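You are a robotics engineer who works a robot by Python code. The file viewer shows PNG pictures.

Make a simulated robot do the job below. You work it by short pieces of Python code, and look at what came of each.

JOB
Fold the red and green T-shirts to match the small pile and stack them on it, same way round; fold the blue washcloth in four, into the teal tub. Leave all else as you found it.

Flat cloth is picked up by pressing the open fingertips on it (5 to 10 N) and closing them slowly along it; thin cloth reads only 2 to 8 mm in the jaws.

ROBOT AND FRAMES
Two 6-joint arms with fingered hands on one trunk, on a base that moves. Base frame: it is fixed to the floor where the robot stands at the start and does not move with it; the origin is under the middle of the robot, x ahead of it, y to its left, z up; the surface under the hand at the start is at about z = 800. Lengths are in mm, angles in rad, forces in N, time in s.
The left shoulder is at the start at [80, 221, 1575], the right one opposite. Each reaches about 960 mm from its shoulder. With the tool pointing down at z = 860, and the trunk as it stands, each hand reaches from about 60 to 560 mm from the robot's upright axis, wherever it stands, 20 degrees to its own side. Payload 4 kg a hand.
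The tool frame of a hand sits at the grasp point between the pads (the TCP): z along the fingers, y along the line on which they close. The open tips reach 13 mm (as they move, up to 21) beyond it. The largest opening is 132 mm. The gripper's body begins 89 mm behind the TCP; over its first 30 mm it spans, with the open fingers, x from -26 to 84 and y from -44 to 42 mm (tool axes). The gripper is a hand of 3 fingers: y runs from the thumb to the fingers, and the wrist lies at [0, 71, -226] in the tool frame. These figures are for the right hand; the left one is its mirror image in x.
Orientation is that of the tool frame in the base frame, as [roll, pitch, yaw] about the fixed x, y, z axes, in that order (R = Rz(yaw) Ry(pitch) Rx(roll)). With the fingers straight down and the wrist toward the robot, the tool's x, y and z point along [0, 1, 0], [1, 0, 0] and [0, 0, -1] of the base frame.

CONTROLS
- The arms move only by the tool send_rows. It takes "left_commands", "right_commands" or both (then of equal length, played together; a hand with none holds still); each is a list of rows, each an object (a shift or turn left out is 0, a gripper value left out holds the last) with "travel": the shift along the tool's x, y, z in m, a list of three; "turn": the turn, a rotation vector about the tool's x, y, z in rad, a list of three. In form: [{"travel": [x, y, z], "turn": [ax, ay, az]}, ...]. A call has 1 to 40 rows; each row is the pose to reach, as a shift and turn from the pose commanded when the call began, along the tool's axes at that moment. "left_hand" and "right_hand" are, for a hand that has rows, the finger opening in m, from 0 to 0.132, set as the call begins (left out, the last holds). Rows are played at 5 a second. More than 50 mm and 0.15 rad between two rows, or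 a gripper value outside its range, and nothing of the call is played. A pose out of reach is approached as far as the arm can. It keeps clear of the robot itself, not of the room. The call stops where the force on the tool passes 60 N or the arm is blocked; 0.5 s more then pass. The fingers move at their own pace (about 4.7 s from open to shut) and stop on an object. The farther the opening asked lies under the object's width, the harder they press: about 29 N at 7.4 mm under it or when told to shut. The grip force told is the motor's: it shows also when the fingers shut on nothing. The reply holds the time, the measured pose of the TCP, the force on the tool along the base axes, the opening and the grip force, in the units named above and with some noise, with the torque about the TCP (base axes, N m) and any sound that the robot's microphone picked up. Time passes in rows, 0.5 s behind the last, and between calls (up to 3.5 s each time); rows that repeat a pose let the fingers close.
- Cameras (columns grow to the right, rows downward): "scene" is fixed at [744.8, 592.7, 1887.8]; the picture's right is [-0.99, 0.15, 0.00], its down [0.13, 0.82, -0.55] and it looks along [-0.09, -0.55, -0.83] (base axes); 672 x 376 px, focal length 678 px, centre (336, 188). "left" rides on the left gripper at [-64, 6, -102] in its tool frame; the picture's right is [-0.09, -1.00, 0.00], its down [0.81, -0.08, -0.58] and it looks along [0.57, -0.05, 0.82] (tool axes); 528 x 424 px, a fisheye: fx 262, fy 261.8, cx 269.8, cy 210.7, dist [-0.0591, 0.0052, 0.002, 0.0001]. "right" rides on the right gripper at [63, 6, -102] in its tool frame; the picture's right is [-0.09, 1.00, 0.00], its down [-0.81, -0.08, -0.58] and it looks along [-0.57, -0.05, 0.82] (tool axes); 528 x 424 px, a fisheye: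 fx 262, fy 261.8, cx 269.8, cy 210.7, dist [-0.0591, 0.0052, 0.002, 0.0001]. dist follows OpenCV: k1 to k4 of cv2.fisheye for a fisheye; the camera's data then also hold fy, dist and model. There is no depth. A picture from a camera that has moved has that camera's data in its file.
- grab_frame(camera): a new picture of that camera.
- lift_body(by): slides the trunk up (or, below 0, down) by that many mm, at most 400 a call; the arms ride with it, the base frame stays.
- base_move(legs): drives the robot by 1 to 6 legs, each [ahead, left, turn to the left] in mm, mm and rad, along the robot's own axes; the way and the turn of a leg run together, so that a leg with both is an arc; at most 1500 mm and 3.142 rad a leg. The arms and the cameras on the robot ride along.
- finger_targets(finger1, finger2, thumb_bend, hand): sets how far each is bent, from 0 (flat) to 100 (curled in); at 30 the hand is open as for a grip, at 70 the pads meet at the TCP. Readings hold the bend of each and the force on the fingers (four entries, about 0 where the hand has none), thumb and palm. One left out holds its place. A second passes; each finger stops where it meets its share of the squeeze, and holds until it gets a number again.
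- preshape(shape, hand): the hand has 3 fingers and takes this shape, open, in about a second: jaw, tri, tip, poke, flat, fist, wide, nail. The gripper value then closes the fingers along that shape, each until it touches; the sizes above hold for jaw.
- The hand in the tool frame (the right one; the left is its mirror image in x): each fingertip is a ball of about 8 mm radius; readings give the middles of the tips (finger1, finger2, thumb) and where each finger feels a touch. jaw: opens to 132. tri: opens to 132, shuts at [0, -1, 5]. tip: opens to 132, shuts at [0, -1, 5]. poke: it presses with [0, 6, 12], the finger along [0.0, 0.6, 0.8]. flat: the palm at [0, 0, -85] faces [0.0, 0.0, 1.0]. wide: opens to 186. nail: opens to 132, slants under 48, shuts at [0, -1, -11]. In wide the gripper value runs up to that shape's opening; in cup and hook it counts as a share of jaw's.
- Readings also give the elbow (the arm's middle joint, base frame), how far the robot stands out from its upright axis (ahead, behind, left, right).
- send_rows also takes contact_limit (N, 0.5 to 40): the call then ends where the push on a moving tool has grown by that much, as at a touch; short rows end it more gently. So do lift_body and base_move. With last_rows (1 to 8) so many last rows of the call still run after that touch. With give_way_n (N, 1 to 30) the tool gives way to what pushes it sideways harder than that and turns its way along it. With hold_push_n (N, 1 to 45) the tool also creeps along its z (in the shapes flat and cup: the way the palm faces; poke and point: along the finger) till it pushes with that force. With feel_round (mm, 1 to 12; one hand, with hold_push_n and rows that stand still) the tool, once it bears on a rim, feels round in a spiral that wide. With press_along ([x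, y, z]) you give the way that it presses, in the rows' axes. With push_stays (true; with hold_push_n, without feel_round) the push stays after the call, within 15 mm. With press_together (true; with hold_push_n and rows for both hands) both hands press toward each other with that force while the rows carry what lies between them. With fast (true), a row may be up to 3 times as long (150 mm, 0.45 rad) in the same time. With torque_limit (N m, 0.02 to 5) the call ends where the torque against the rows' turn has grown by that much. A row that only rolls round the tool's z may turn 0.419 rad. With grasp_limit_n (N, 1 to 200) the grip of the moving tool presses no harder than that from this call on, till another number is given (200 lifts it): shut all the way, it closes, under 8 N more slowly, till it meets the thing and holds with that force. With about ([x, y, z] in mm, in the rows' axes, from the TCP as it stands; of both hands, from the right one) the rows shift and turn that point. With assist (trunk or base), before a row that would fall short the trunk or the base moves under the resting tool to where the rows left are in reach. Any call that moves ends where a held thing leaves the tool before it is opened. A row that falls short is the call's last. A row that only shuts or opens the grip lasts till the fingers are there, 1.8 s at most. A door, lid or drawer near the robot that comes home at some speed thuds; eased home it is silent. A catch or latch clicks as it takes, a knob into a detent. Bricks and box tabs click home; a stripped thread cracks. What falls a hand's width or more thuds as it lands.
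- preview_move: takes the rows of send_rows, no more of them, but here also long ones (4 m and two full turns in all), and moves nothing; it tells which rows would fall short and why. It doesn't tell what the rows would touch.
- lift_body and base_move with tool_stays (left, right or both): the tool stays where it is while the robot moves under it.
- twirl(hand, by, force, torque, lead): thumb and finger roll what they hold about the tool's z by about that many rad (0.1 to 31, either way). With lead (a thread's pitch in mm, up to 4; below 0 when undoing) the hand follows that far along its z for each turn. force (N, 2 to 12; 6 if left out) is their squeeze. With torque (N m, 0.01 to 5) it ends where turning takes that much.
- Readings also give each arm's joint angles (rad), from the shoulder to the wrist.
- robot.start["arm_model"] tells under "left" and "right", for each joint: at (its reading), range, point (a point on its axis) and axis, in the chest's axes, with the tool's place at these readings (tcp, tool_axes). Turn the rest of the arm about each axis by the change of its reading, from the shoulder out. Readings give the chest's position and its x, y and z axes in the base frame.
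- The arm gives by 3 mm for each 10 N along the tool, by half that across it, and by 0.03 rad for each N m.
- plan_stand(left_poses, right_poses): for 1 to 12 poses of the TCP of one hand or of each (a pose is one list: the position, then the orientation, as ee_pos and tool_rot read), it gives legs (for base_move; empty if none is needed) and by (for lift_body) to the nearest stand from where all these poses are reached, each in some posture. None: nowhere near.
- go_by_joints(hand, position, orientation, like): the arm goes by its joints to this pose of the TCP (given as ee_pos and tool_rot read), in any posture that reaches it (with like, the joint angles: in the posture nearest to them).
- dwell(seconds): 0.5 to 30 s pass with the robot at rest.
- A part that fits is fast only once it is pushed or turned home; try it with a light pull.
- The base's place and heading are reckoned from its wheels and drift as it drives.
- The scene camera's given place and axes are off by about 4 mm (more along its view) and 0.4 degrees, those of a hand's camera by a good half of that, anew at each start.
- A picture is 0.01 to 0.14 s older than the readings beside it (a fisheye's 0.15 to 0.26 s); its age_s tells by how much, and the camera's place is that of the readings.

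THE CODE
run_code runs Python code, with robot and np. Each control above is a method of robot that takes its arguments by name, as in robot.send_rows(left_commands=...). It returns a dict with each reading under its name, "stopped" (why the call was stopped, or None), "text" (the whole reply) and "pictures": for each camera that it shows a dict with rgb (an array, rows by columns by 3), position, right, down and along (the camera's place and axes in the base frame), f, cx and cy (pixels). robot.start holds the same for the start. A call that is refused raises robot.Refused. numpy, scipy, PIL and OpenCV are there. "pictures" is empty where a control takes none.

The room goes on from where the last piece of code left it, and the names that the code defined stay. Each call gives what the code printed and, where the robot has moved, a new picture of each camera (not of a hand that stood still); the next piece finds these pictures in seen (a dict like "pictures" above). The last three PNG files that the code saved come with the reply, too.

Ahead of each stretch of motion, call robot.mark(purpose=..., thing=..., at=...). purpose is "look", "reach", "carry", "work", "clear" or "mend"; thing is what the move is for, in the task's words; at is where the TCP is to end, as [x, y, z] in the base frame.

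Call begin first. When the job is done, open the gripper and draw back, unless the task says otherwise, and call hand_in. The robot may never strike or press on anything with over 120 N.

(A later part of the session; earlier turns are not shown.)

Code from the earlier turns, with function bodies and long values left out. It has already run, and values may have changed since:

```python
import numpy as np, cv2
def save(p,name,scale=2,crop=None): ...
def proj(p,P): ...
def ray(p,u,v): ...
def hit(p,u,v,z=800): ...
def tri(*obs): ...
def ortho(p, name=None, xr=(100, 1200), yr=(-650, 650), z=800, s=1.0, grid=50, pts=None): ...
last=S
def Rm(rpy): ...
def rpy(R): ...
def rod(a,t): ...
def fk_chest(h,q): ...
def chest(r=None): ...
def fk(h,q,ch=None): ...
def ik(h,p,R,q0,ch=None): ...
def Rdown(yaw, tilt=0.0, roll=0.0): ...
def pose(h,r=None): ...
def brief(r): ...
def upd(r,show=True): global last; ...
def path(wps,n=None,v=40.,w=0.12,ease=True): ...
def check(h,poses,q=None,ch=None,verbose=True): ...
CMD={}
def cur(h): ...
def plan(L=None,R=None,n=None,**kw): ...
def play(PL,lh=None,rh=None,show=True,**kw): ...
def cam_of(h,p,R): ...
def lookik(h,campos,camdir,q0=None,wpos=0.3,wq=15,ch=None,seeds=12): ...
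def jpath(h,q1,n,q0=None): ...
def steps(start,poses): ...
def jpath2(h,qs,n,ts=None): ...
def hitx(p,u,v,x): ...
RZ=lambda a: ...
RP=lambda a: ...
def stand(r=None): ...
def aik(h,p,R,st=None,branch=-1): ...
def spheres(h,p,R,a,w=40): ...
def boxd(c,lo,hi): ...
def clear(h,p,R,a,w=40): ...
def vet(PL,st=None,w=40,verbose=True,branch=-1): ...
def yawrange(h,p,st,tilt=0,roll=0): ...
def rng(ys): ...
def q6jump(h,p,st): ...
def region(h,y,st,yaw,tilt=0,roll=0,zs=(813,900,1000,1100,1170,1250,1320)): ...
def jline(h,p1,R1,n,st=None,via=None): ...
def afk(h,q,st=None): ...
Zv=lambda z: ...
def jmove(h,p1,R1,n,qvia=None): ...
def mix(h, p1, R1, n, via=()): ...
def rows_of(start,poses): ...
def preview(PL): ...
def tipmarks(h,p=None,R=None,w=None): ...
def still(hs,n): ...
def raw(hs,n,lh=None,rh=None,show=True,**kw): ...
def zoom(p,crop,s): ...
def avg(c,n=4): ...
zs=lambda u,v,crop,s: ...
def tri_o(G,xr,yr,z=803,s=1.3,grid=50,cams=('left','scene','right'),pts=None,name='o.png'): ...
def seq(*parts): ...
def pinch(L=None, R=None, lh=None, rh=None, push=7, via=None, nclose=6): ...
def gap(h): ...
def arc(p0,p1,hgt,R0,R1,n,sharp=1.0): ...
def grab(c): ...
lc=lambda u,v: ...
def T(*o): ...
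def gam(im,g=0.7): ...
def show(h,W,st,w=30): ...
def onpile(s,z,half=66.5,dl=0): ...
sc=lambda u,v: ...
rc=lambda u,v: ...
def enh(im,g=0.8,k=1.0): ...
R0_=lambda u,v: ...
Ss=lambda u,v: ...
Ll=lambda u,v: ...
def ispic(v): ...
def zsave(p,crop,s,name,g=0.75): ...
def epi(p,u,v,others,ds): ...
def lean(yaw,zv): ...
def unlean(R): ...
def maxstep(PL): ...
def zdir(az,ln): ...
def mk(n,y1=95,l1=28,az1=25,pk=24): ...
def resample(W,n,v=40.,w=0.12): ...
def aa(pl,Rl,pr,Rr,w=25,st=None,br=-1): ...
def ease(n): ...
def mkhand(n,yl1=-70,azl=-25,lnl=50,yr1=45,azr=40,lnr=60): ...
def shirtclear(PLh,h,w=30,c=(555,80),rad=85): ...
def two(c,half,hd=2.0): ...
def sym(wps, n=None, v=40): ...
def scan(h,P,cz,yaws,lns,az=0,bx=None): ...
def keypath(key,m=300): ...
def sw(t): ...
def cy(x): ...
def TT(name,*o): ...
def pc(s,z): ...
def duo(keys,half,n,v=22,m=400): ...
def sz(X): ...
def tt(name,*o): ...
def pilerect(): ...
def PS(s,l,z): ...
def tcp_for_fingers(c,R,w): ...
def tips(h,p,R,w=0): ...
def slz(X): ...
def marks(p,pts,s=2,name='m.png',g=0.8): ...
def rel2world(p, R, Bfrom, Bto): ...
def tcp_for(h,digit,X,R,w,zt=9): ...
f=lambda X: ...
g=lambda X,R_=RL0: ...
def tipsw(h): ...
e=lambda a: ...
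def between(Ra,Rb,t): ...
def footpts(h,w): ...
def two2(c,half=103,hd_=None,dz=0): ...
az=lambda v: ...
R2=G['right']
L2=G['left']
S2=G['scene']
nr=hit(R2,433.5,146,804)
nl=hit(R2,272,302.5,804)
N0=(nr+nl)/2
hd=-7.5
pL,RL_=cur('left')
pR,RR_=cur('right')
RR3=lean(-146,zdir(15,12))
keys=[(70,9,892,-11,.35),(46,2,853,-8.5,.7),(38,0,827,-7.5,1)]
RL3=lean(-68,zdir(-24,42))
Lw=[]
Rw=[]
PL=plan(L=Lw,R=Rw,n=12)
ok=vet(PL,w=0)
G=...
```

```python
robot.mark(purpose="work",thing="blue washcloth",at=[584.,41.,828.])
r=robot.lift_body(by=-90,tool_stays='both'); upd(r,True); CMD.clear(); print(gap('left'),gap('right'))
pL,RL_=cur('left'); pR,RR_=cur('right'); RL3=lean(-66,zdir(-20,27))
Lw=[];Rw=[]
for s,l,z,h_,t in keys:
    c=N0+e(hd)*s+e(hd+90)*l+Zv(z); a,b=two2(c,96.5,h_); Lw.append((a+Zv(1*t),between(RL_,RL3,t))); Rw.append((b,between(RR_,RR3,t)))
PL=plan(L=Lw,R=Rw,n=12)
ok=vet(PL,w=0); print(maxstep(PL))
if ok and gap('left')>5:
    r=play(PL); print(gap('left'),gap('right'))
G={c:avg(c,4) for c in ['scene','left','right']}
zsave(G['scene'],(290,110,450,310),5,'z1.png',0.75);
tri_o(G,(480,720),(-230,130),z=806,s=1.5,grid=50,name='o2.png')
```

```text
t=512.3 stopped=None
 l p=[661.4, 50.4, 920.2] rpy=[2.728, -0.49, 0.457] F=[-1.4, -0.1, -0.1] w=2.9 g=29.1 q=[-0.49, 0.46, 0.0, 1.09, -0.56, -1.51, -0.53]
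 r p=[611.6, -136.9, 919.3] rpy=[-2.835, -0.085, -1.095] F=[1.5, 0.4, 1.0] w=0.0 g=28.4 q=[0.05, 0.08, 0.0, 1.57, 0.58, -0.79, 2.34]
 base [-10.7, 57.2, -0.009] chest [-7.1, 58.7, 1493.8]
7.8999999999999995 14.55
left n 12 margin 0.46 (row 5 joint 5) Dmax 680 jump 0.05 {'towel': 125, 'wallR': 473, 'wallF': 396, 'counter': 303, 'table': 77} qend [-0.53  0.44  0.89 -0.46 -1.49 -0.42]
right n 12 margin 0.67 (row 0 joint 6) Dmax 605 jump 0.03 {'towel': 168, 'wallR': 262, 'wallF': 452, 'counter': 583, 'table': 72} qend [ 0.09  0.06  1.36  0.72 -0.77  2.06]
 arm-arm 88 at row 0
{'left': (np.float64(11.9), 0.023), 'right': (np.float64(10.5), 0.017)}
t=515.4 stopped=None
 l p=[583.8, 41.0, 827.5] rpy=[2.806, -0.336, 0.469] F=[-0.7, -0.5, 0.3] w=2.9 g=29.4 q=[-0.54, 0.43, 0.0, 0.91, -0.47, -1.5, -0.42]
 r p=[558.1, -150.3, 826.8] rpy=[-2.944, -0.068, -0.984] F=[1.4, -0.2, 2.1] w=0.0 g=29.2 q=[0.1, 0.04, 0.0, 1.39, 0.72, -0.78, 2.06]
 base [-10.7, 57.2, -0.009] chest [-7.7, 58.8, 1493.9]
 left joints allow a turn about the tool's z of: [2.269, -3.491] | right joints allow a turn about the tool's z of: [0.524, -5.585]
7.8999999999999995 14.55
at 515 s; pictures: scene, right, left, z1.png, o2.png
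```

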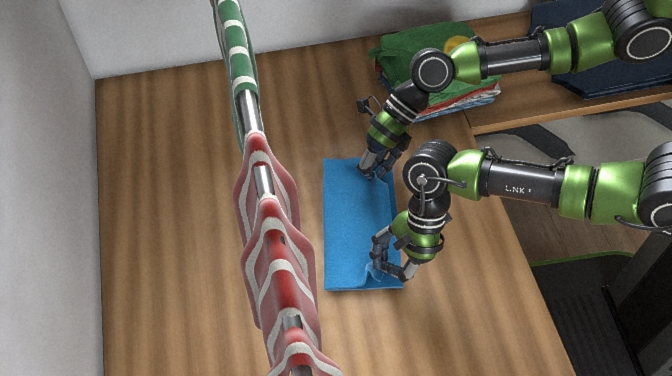

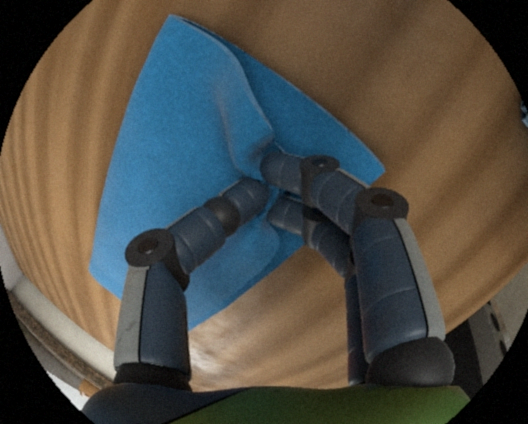

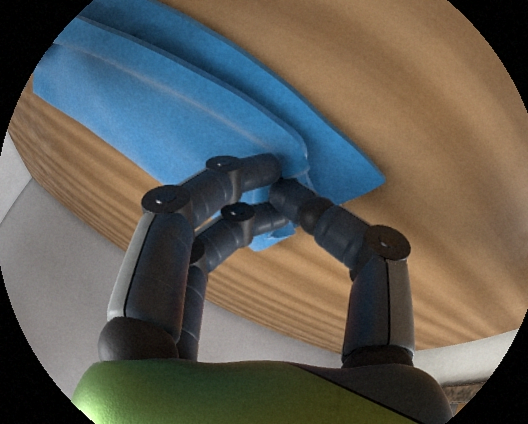

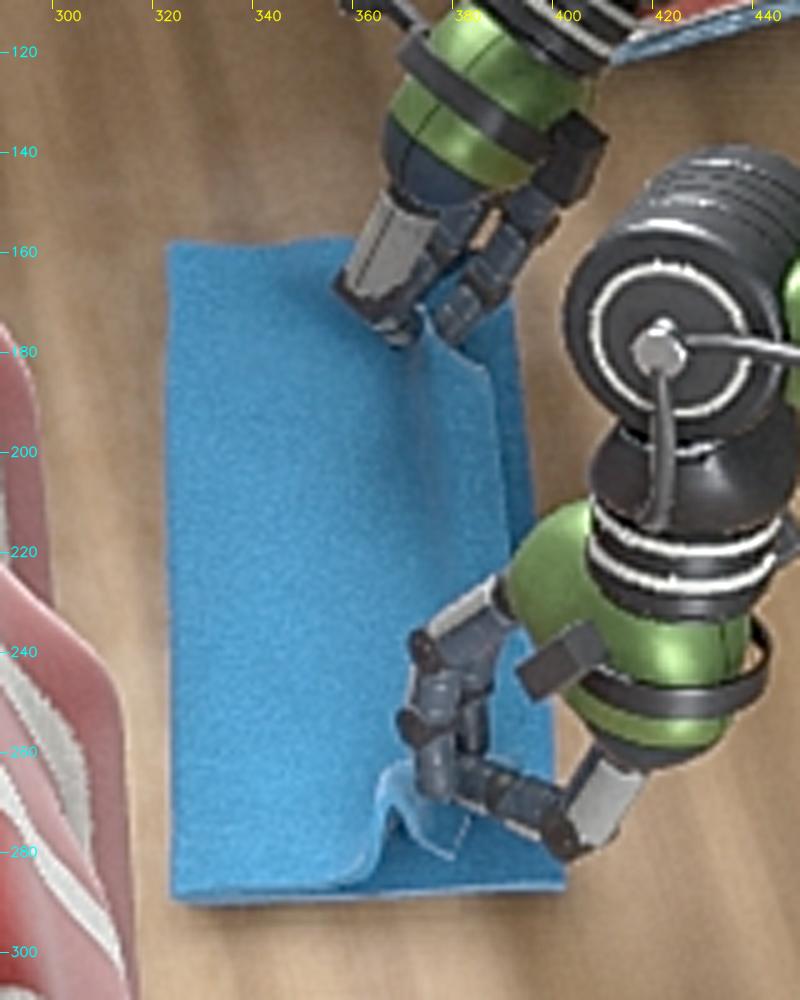

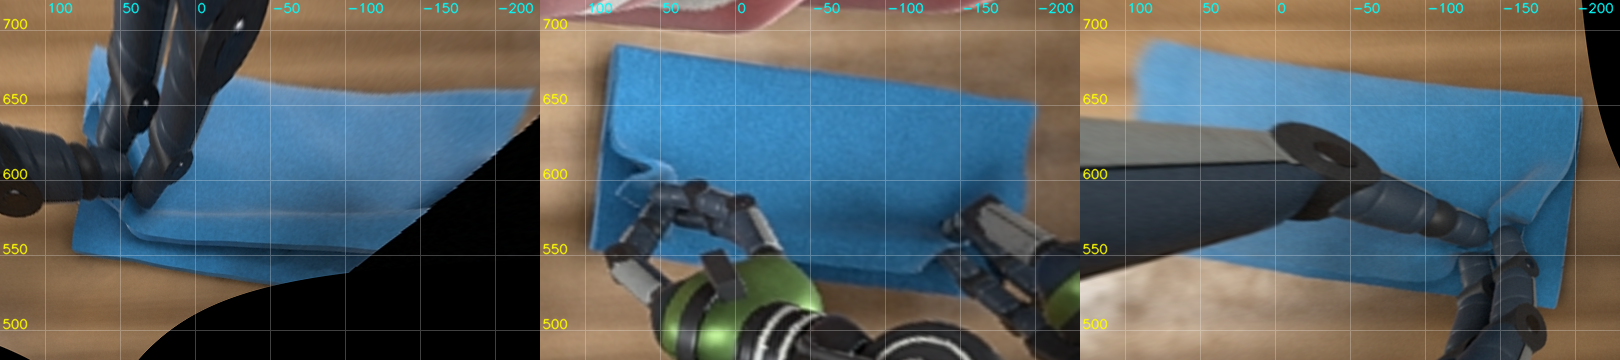

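```python
CMD.clear(); pL,RL_=cur('left'); pR,RR_=cur('right')
robot.mark(purpose="clear",thing="blue washcloth",at=[500.,190.,960.])
PL={'left':[(pL+Zv(z),RL_) for z in (0,0,1,3,8,18,32)],'right':[(pR+Zv(z),RR_) for z in (0,0,1,3,8,18,32)]}
CMD['left']=PL['left'][-1]; CMD['right']=PL['right'][-1]
M0=N0+e(hd)*69; RRm=Rdown(hd-90,2,0); RLpark=lean(-60,zdir(-10,35))
Pb=plan(L=[(pL+np.array([-25,45,80]),between(RL_,RLpark,.4)),(np.array([480,200,960.]),RLpark)],R=[(pR+np.array([14,30,56]),between(RR_,RRm,.35)),(M0+Zv(870),RRm)],n=11)
CMD.clear()
PL={h:PL[h]+Pb[h] for h in PL}
ok=vet(PL,w=66); print(maxstep(PL))
if ok:
    r=play(PL,lh=50,rh=66)
G={c:avg(c,4) for c in ['scene','left','right']}
zsave(G['scene'],(290,110,450,310),5,'z1.png',0.75);
tri_o(G,(480,720),(-230,130),z=808,s=1.5,grid=50,name='o2.png')
```

```text
left n 18 margin 0.20 (row 14 joint 5) Dmax 681 jump 0.12 {'towel': 172, 'wallR': 473, 'wallF': 459, 'counter': 200, 'table': 77} qend [-0.35 -0.12  1.96 -0.54 -1.79 -0.66]
right n 18 margin 0.65 (row 17 joint 5) Dmax 662 jump 0.08 {'towel': 94, 'wallR': 262, 'wallF': 390, 'counter': 469, 'table': 72} qend [-0.09  0.44  1.03  0.66 -1.36  1.67]
 arm-arm 85 at row 0
{'left': (np.float64(23.6), 0.024), 'right': (np.float64(14.0), 0.091)}
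t=521.1 stopped=None
 l p=[480.1, 200.5, 959.1] rpy=[2.715, -0.449, 0.623] F=[-0.5, 1.1, -0.1] w=50.2 g=0.0 q=[-0.36, -0.13, 0.0, 1.97, -0.54, -1.79, -0.66]
 r p=[601.8, -58.3, 870.3] rpy=[3.107, 0.002, -0.131] F=[0.9, -0.4, 0.6] w=66.1 g=0.0 q=[-0.08, 0.42, 0.0, 1.06, 0.66, -1.37, 1.68]
 base [-10.7, 57.2, -0.009] chest [-7.7, 59.7, 1494.0]
 left joints allow a turn about the tool's z of: [2.094, -3.665] | right joints allow a turn about the tool's z of: [1.047, -1.222]
at 521 s; pictures: scene, right, left, z1.png, o2.png
```

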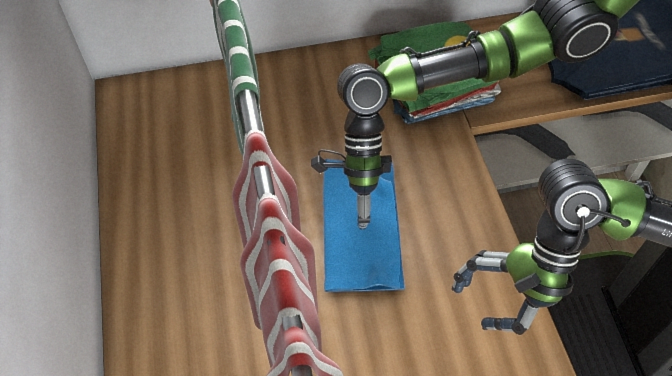

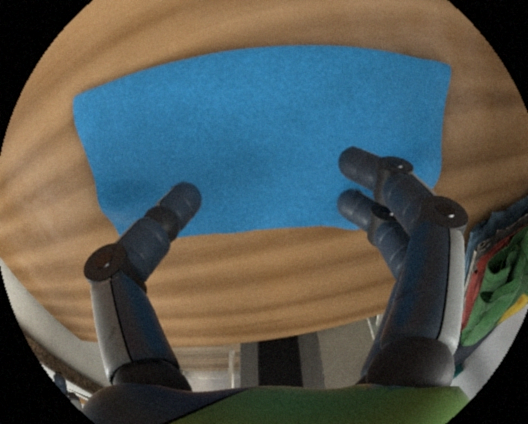

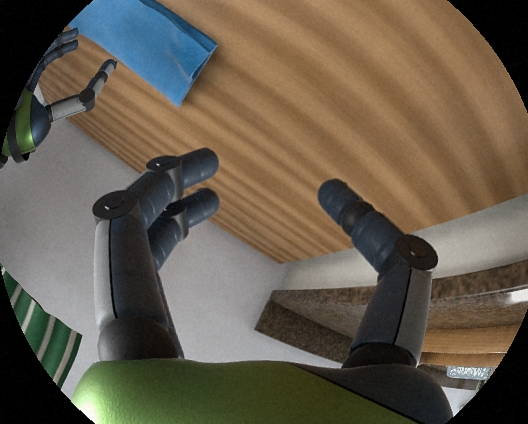

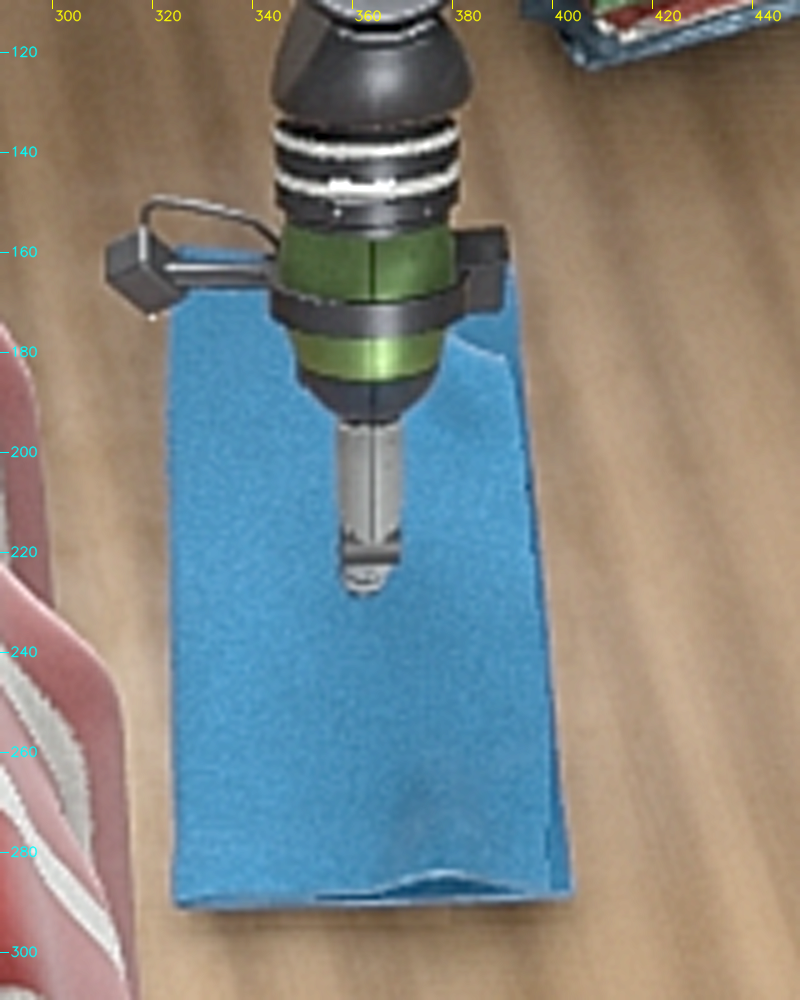

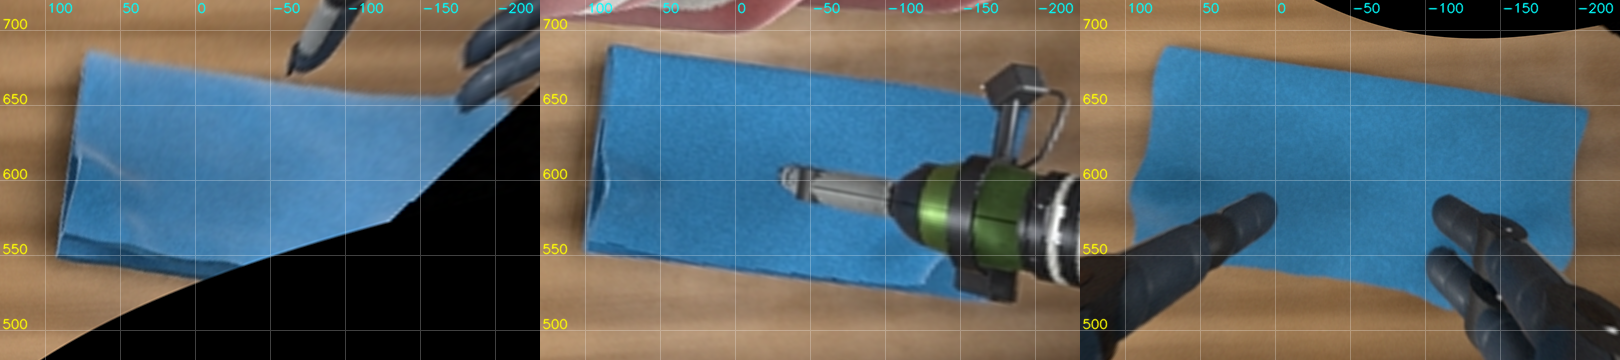

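```python
G={c:avg(c,8) for c in ['scene','left','right']}
zsave(G['scene'],(360,145,410,205),16,'z1.png',0.7); zsave(G['right'],(290,40,480,260),5,'r1.png',0.6); zsave(G['left'],(50,0,230,120),6,'l1.png',0.7);
```

```text
at 521 s; pictures: z1.png, r1.png, l1.png
```

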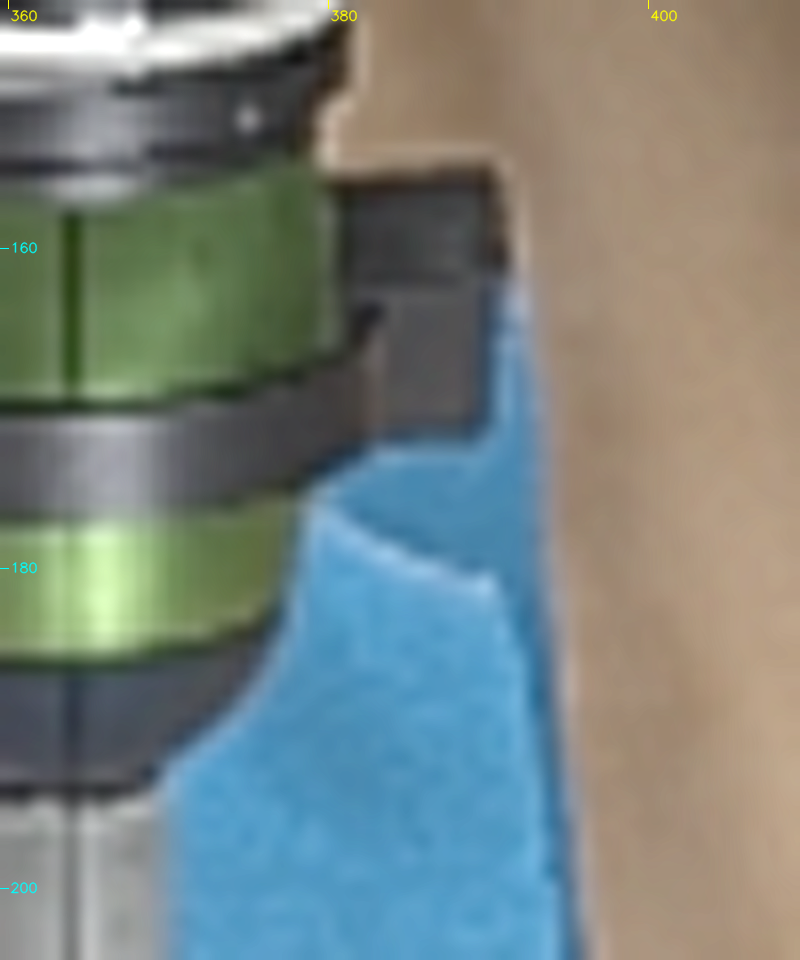

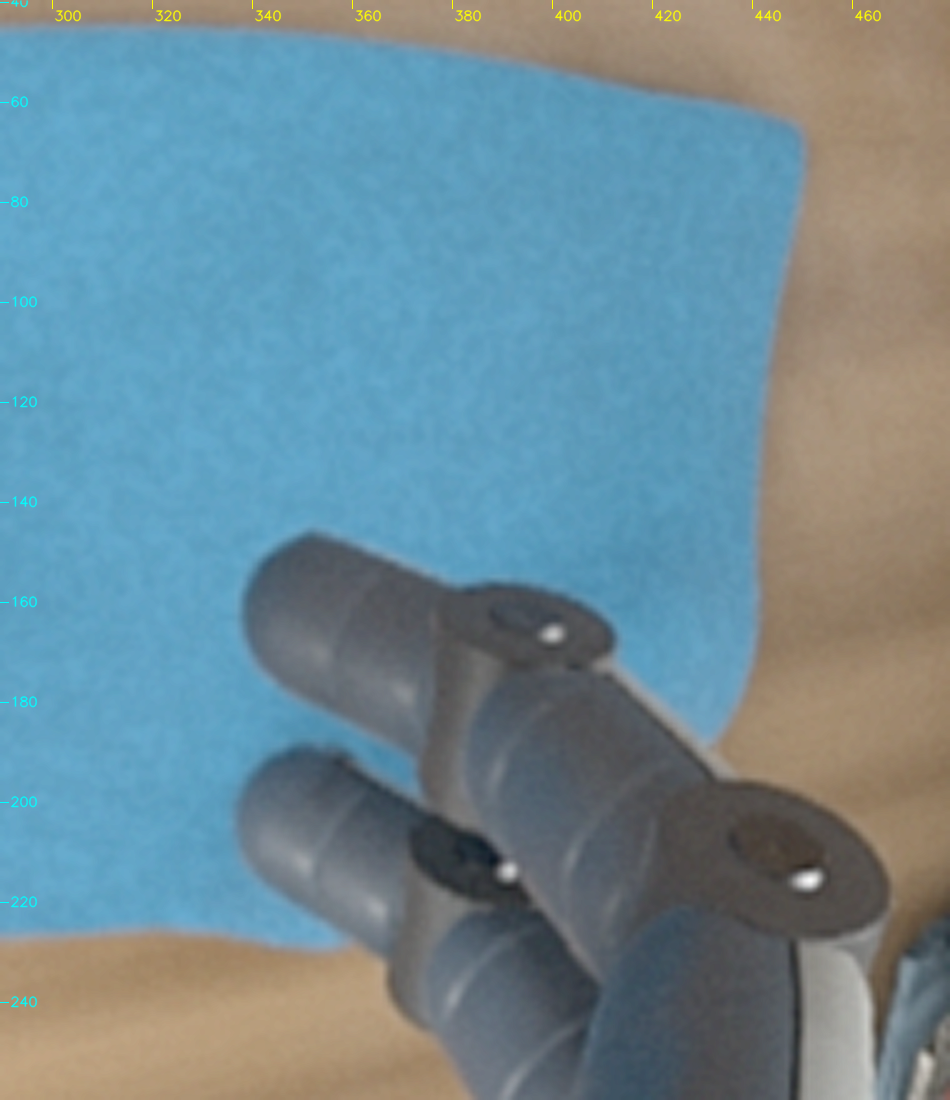

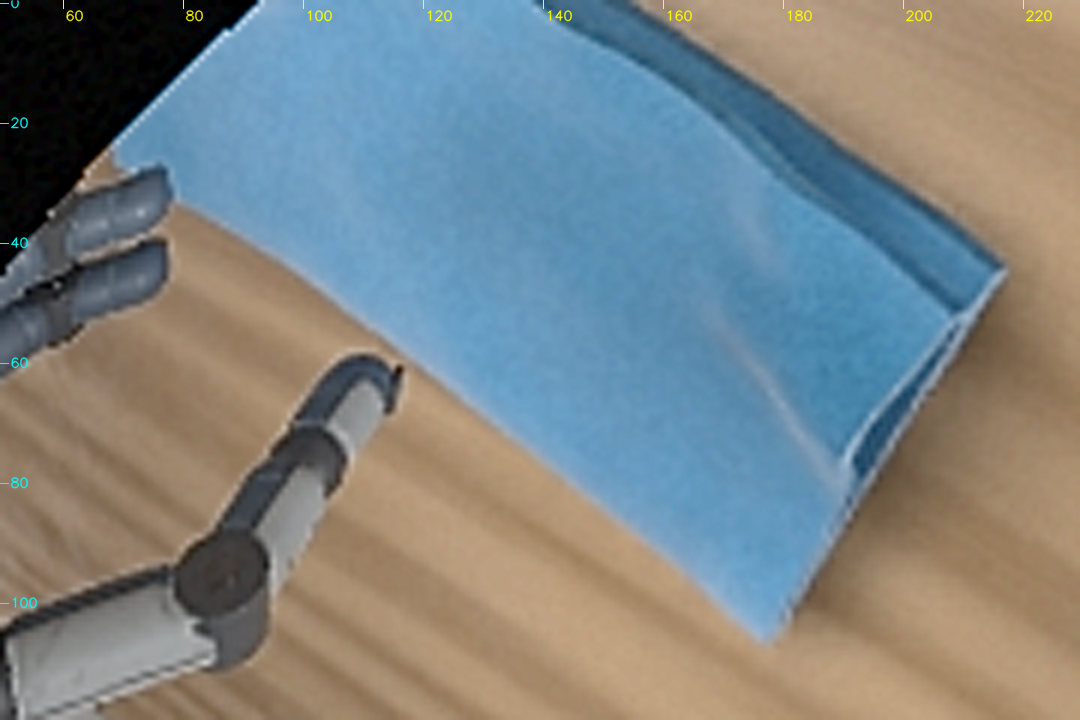

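```python
M0=np.array([600.7,-58.3,0]); RRm=Rdown(-98,1.5,0); CMD.clear()
robot.mark(purpose="reach",thing="blue washcloth",at=[601.,-58.,820.])
PL=plan(R=[(M0+Zv(825),RRm)],n=5); vet(PL,w=66)
r=play(PL)
G={c:avg(c,8) for c in ['scene','left','right']}
zsave(G['scene'],(340,140,410,210),14,'z1.png',0.7); zsave(G['right'],(290,40,500,280),4,'r1.png',0.6);
```

```text
right n 5 margin 0.61 (row 4 joint 3) Dmax 689 jump 0.06 {'towel': 96, 'wallR': 312, 'wallF': 390, 'counter': 468, 'table': 85} qend [-0.08  0.49  0.81  0.7  -1.23  1.56]
 arm-arm 186 at row 0
t=522.7 stopped=None
 l p=[479.6, 200.5, 958.7] rpy=[2.715, -0.449, 0.623] F=[-0.5, 1.4, -0.8] w=50.2 g=0.1 q=[-0.36, -0.13, 0.0, 1.97, -0.54, -1.79, -0.66]
 r p=[600.7, -58.2, 824.2] rpy=[3.115, -0.002, -0.14] F=[0.8, 0.1, 0.7] w=66.1 g=0.1 q=[-0.08, 0.46, 0.0, 0.86, 0.7, -1.24, 1.58]
 base [-10.7, 57.2, -0.009] chest [-7.7, 59.7, 1494.0]
 right joints allow a turn about the tool's z of: [1.047, -0.698]
at 526 s; pictures: scene, right, z1.png, r1.png
```

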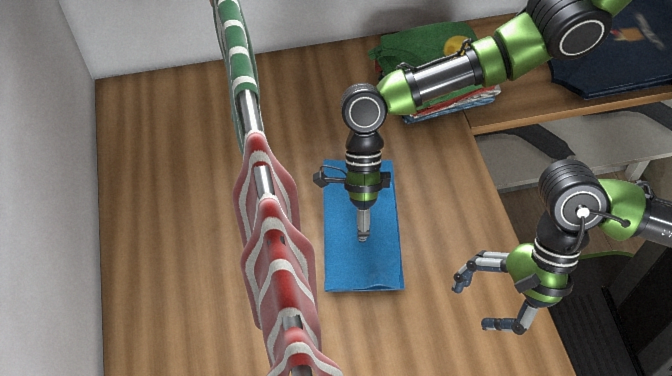

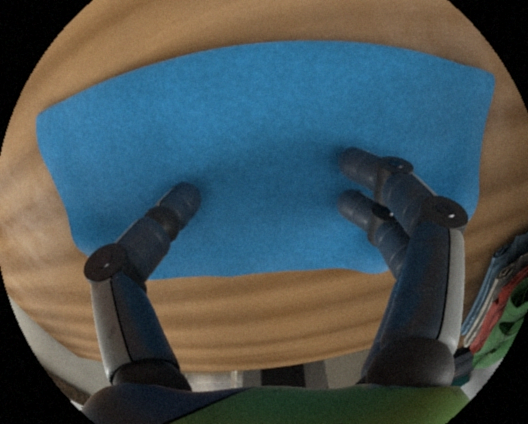

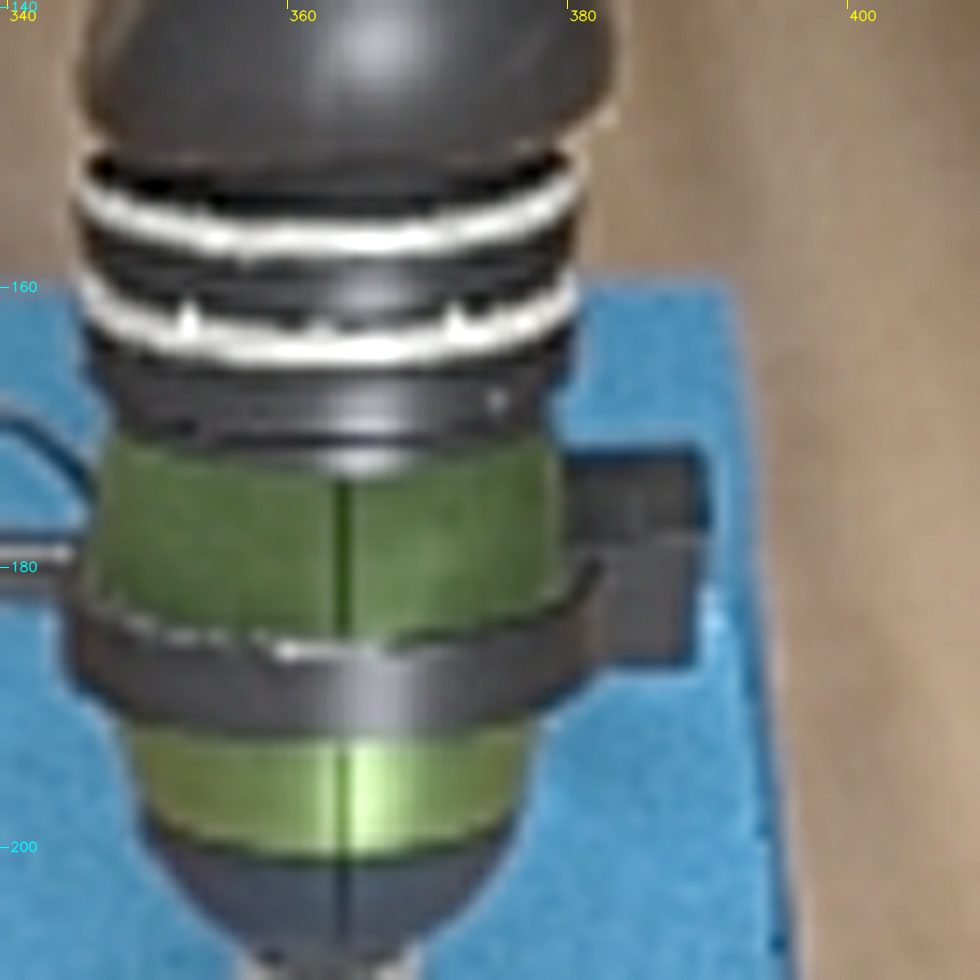

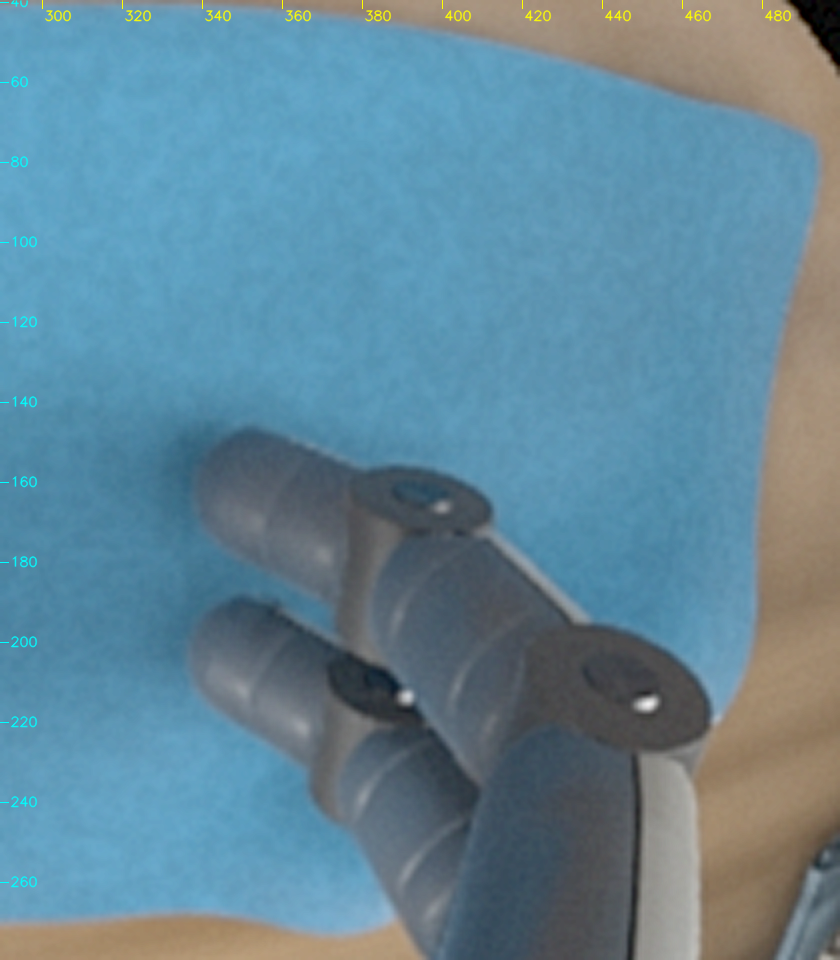

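```python
robot.mark(purpose="work",thing="blue washcloth",at=[601.,-58.,818.])
for k in range(4):
    r=raw(('right',),4 if k==0 else 2,hold_push_n=10,show=False); print('press',r['right_ee_pos'],r['right_contact_force'])
    if r['right_contact_force'][2]>8: break
r=raw(('right',),12,rh=0,hold_push_n=10,show=True); CMD.clear()
print(gap('right'),r['right_fingertips'])
G={c:avg(c,4) for c in ['scene','left','right']}
zsave(G['scene'],(290,110,450,310),5,'z1.png',0.75); zsave(G['left'],(30,0,260,140),5,'l1.png',0.7);
```

```text
press [601.1, -58.4, 819.1] [-0.9, -0.3, 7.2]
press [601.3, -58.5, 818.8] [-1.9, -0.4, 9.7]
t=533.4 stopped=None
 l p=[479.2, 200.5, 959.0] rpy=[2.714, -0.451, 0.623] F=[-0.3, 1.0, 0.1] w=50.2 g=0.1 q=[-0.36, -0.13, 0.0, 1.96, -0.54, -1.79, -0.66]
 r p=[602.6, -58.7, 818.3] rpy=[3.115, -0.005, -0.139] F=[-0.7, -1.6, 10.2] w=9.9 g=29.1 q=[-0.08, 0.48, 0.0, 0.81, 0.71, -1.21, 1.55]
 base [-10.7, 57.2, -0.009] chest [-9.4, 59.7, 1494.1]
 right joints allow a turn about the tool's z of: [1.047, -0.524]
21.35 [[12.4, 5.1, 4.3], [-12.1, 5.0, 4.5], [-0.2, -16.3, 1.9]]
at 533 s; pictures: scene, right, z1.png, l1.png
```

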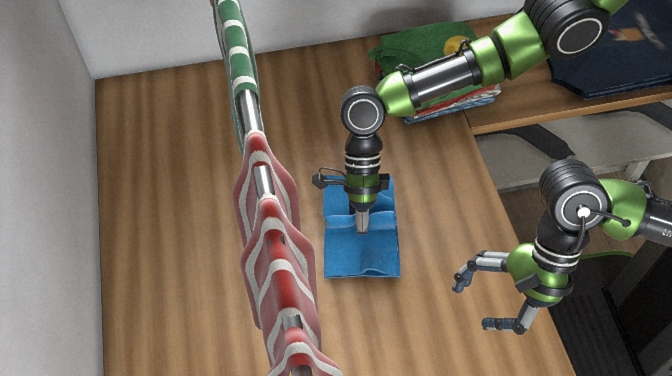

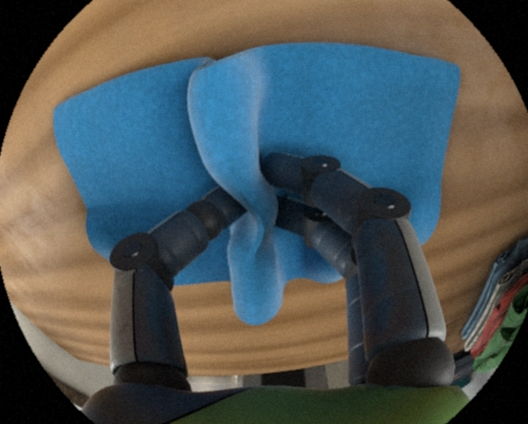

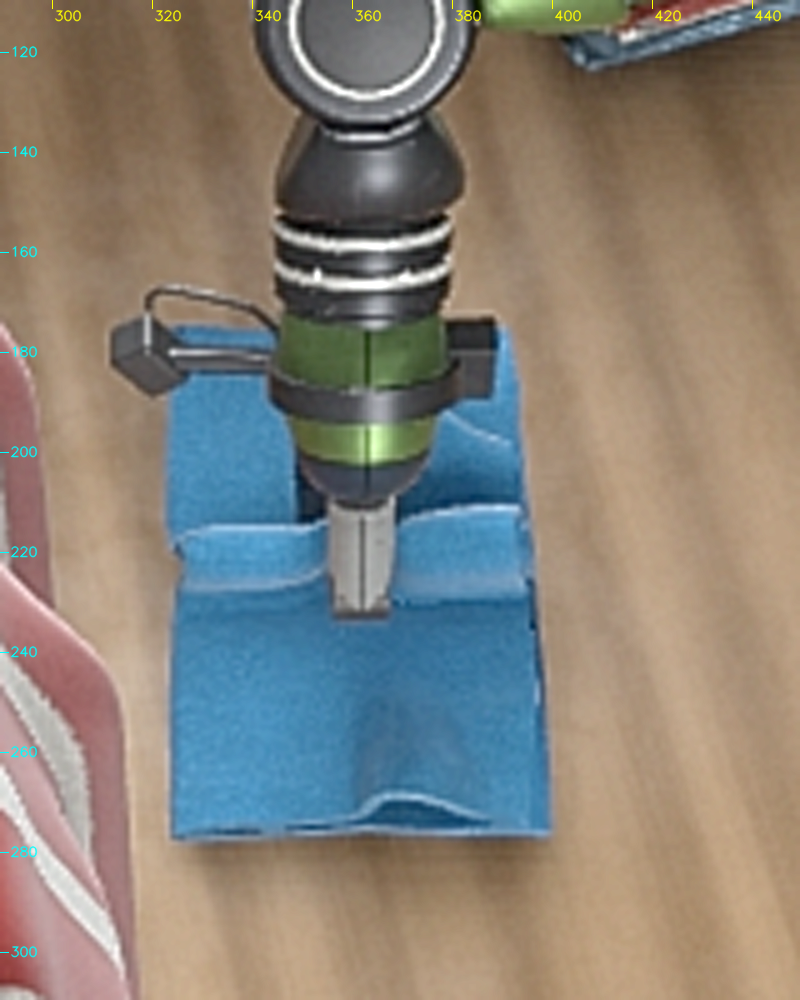

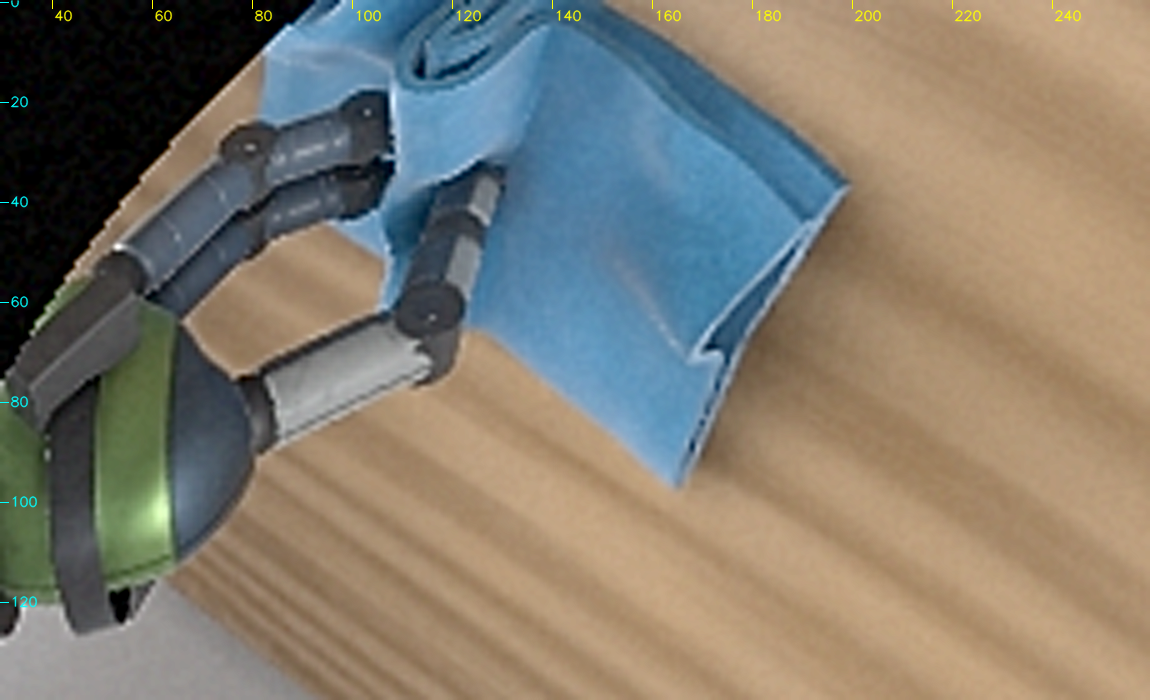

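```python
R2=G['right']; print('ends',hit(R2,54,108,808).round(),hit(R2,459,67,808).round())
CMD.clear(); pR,RR_=cur('right'); pL,RL_=cur('left')
RRc=Rdown(-96,0,0)
Rw=[(pR+np.array([-2,0,50]),RR_),(pR+np.array([-14,0,118]),RRc),(np.array([545,-68,965.]),RRc)]
PL=plan(R=Rw,n=14)
ok=vet(PL,w=10); print(maxstep(PL))
if ok:
    robot.mark(purpose="work",thing="blue washcloth",at=[545.,-68.,965.])
    r=play(PL); print(gap('right'),r['right_fingertips'])
    G={c:avg(c,4) for c in ['scene','left','right']}
    zsave(G['scene'],(320,110,470,280),6,'z1.png',0.75); zsave(G['left'],(0,0,260,200),4,'l1.png',0.7); zsave(G['right'],(130,0,400,340),3,'r1.png',0.7);
```

```text
ends [685.  45. 808.] [ 651. -172.  808.]
right n 14 margin 0.34 (row 13 joint 5) Dmax 691 jump 0.07 {'towel': 90, 'wallR': 310, 'wallF': 390, 'counter': 496, 'table': 84} qend [-0.06  0.26  1.56  0.69 -1.67  1.85]
 arm-arm 187 at row 3
{'right': (np.float64(14.8), 0.009)}
t=537.4 stopped=None
 l p=[479.7, 200.5, 958.7] rpy=[2.715, -0.449, 0.623] F=[0.3, 1.3, -0.4] w=50.2 g=0.2 q=[-0.36, -0.13, 0.0, 1.97, -0.54, -1.79, -0.66]
 r p=[543.6, -68.7, 961.6] rpy=[3.142, 0.002, -0.108] F=[1.1, 0.0, 0.1] w=9.9 g=29.2 q=[-0.05, 0.24, 0.0, 1.59, 0.69, -1.67, 1.85]
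 base [-10.7, 57.2, -0.009] chest [-8.1, 59.7, 1494.0]
 right joints allow a turn about the tool's z of: [1.047, -0.524]
20.8 [[11.4, 4.0, 4.2], [-12.1, 5.0, 4.5], [-0.2, -16.3, 1.9]]
at 538 s; pictures: scene, right, z1.png, l1.png, r1.png
```

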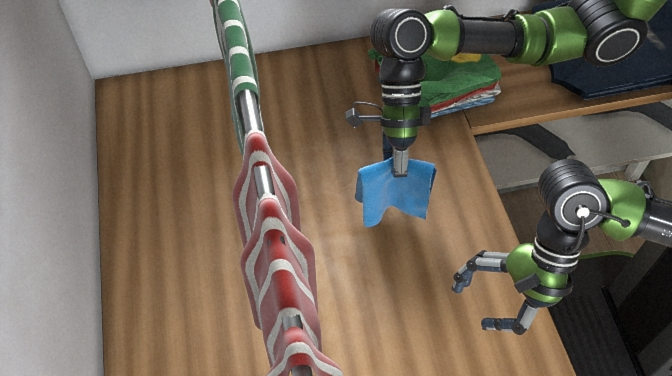

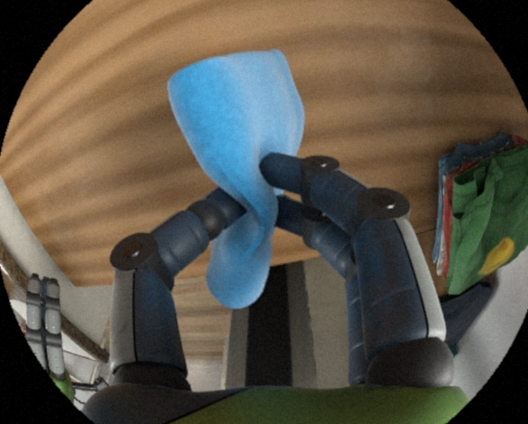

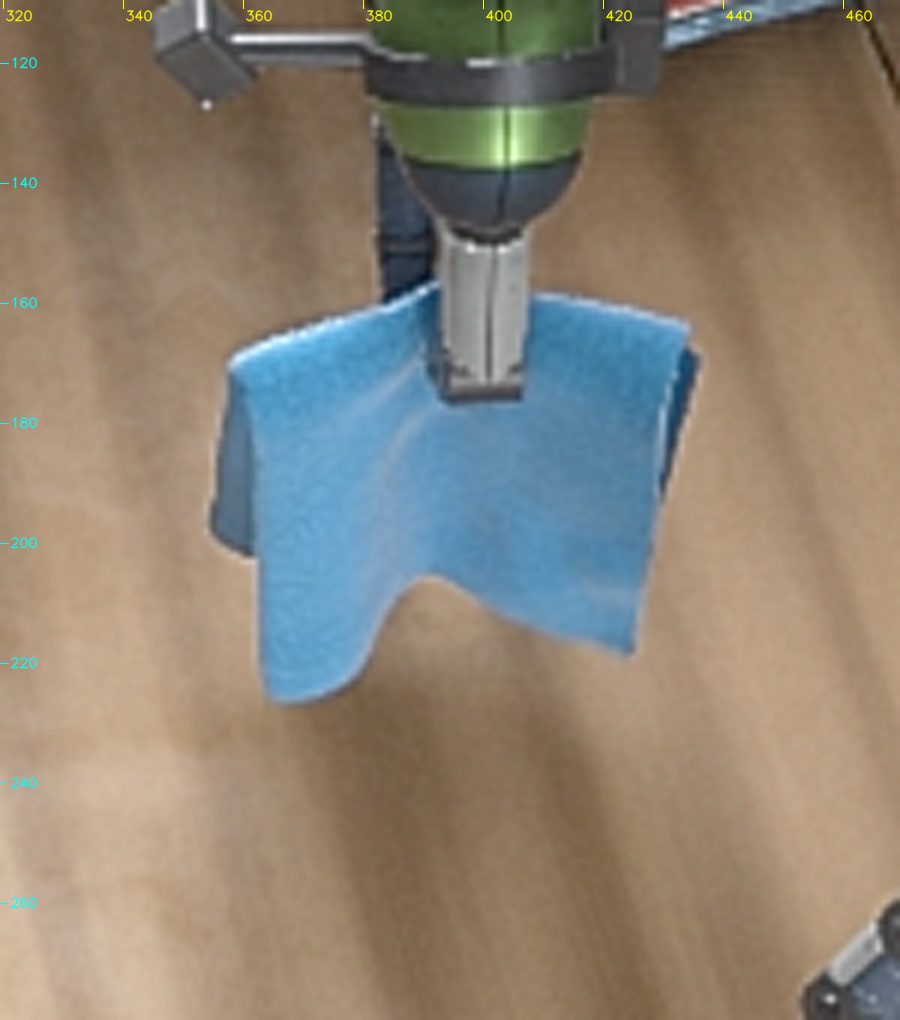

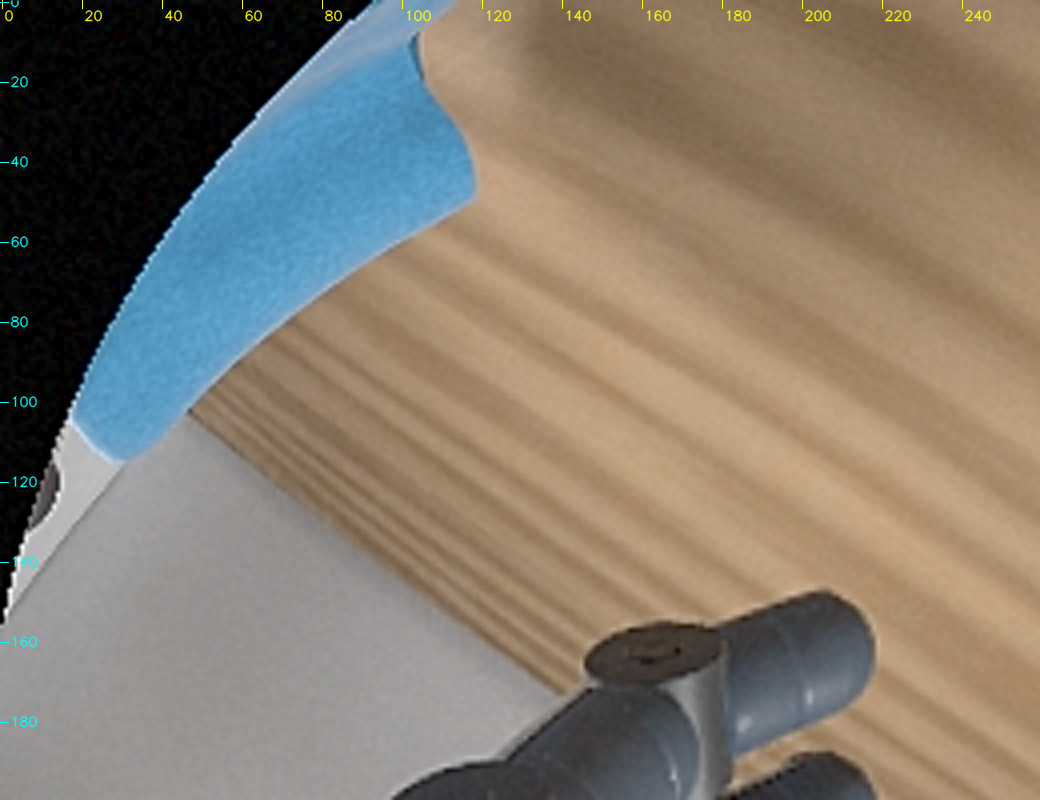

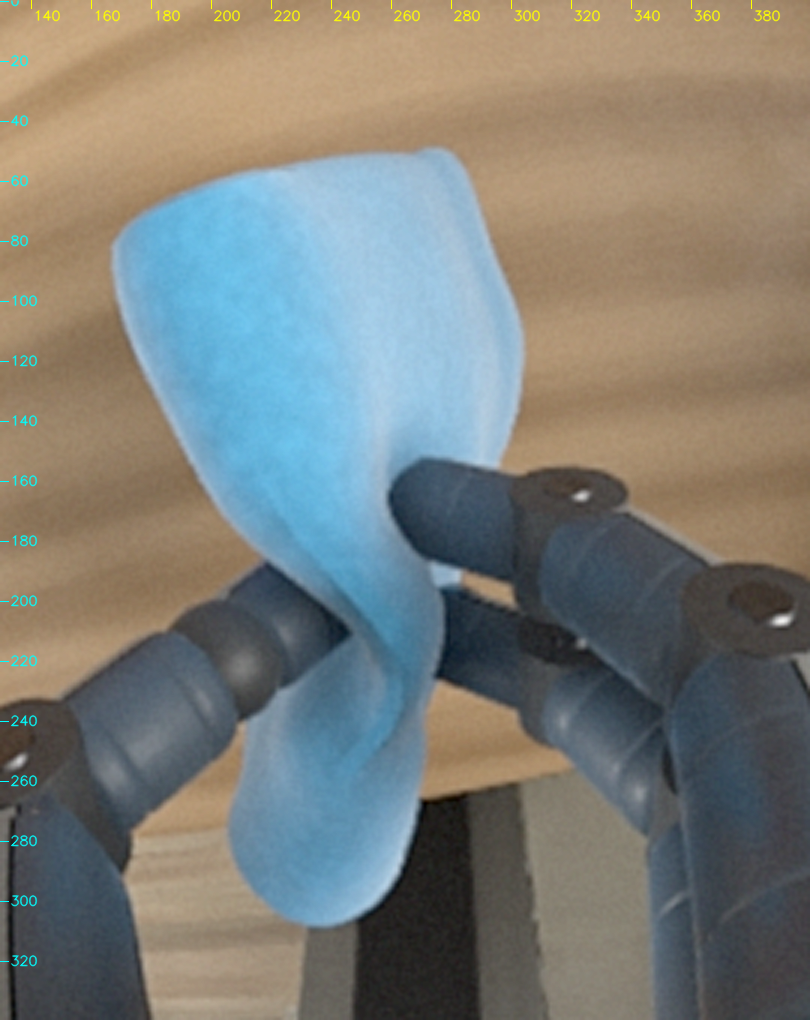

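```python
B0=np.array(last['robot x, y, heading']); B1=np.array([-95,45,np.radians(-98)])
tR=(np.array([450,-72,975.]),RRc); tL=(np.array([425,205,965.]),lean(-60,zdir(-10,46)))
CMD.clear(); PL=plan(L=[tL],R=[tR],n=7); print(vet(PL,w=30),maxstep(PL))
for t in np.linspace(0,1,9):
    Bt=B0+(B1-B0)*t; s2=(Bt[0],Bt[1],1584,Bt[2]); o=[]
    for h,c,w in (('left',tL,50),('right',tR,10)):
        p,R=rel2world(c[0]+Zv(90),c[1],B0,Bt); k=aik(h,p,R,s2); o.append((h[0],p.round().tolist(),{a:round(b) for a,b in clear(h,p,R,k,w)[0].items() if b<110},'el',k['el'].round().tolist()))
    print(round(t,2),*o)
dth=B1[2]-B0[2]; mid=B0[2]+dth/2; d=RZ(-mid)@np.r_[B1[:2]-B0[:2],0]; leg=[*(d[:2]*(dth/2)/np.sin(dth/2)).round(),round(dth,3)]; print(leg)
```

```text
left n 7 margin 0.23 (row 0 joint 5) Dmax 460 jump 0.04 {'towel': 280, 'wallR': 634, 'wallF': 562, 'counter': 199, 'table': 184} qend [-0.44 -0.37  2.12 -0.58 -1.6  -0.44]
right n 7 margin 0.27 (row 6 joint 5) Dmax 557 jump 0.06 {'towel': 143, 'wallR': 310, 'wallF': 456, 'counter': 506, 'table': 204} qend [-0.06  0.02  1.9   0.7  -1.74  1.91]
 arm-arm 184 at row 2
True {'left': (np.float64(9.9), 0.035), 'right': (np.float64(16.9), 0.001)}
0.0 ('l', [425.0, 205.0, 1055.0], {}, 'el', [-24.0, 319.0, 1220.0]) ('r', [450.0, -72.0, 1065.0], {}, 'el', [109.0, -162.0, 1210.0])
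0.12 ('l', [436.0, 108.0, 1055.0], {}, 'el', [21.0, 315.0, 1220.0]) ('r', [402.0, -168.0, 1065.0], {}, 'el', [49.0, -184.0, 1210.0])
0.25 ('l', [426.0, 9.0, 1055.0], {}, 'el', [64.0, 299.0, 1220.0]) ('r', [335.0, -254.0, 1065.0], {}, 'el', [-13.0, -195.0, 1210.0])
0.38 ('l', [396.0, -88.0, 1055.0], {}, 'el', [103.0, 271.0, 1220.0]) ('r', [251.0, -326.0, 1065.0], {'wallR': 101}, 'el', [-77.0, -194.0, 1210.0])
0.5 ('l', [346.0, -179.0, 1055.0], {}, 'el', [135.0, 234.0, 1220.0]) ('r', [154.0, -380.0, 1065.0], {'wallR': 63}, 'el', [-139.0, -183.0, 1210.0])
0.62 ('l', [278.0, -259.0, 1055.0], {}, 'el', [159.0, 189.0, 1220.0]) ('r', [48.0, -416.0, 1065.0], {'wallR': 47}, 'el', [-197.0, -161.0, 1210.0])
0.75 ('l', [194.0, -326.0, 1055.0], {}, 'el', [173.0, 137.0, 1220.0]) ('r', [-64.0, -430.0, 1065.0], {'wallR': 40}, 'el', [-249.0, -130.0, 1210.0])
0.88 ('l', [99.0, -376.0, 1055.0], {}, 'el', [176.0, 81.0, 1220.0]) ('r', [-175.0, -423.0, 1065.0], {'wallR': 55}, 'el', [-293.0, -90.0, 1210.0])
1.0 ('l', [-5.0, -406.0, 1055.0], {}, 'el', [167.0, 24.0, 1220.0]) ('r', [-283.0, -395.0, 1065.0], {'wallR': 93}, 'el', [-328.0, -45.0, 1210.0])
[np.float64(-52.0), np.float64(-81.0), np.float64(-1.701)]
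at 538 s; pictures: none, as the robot has not moved
```

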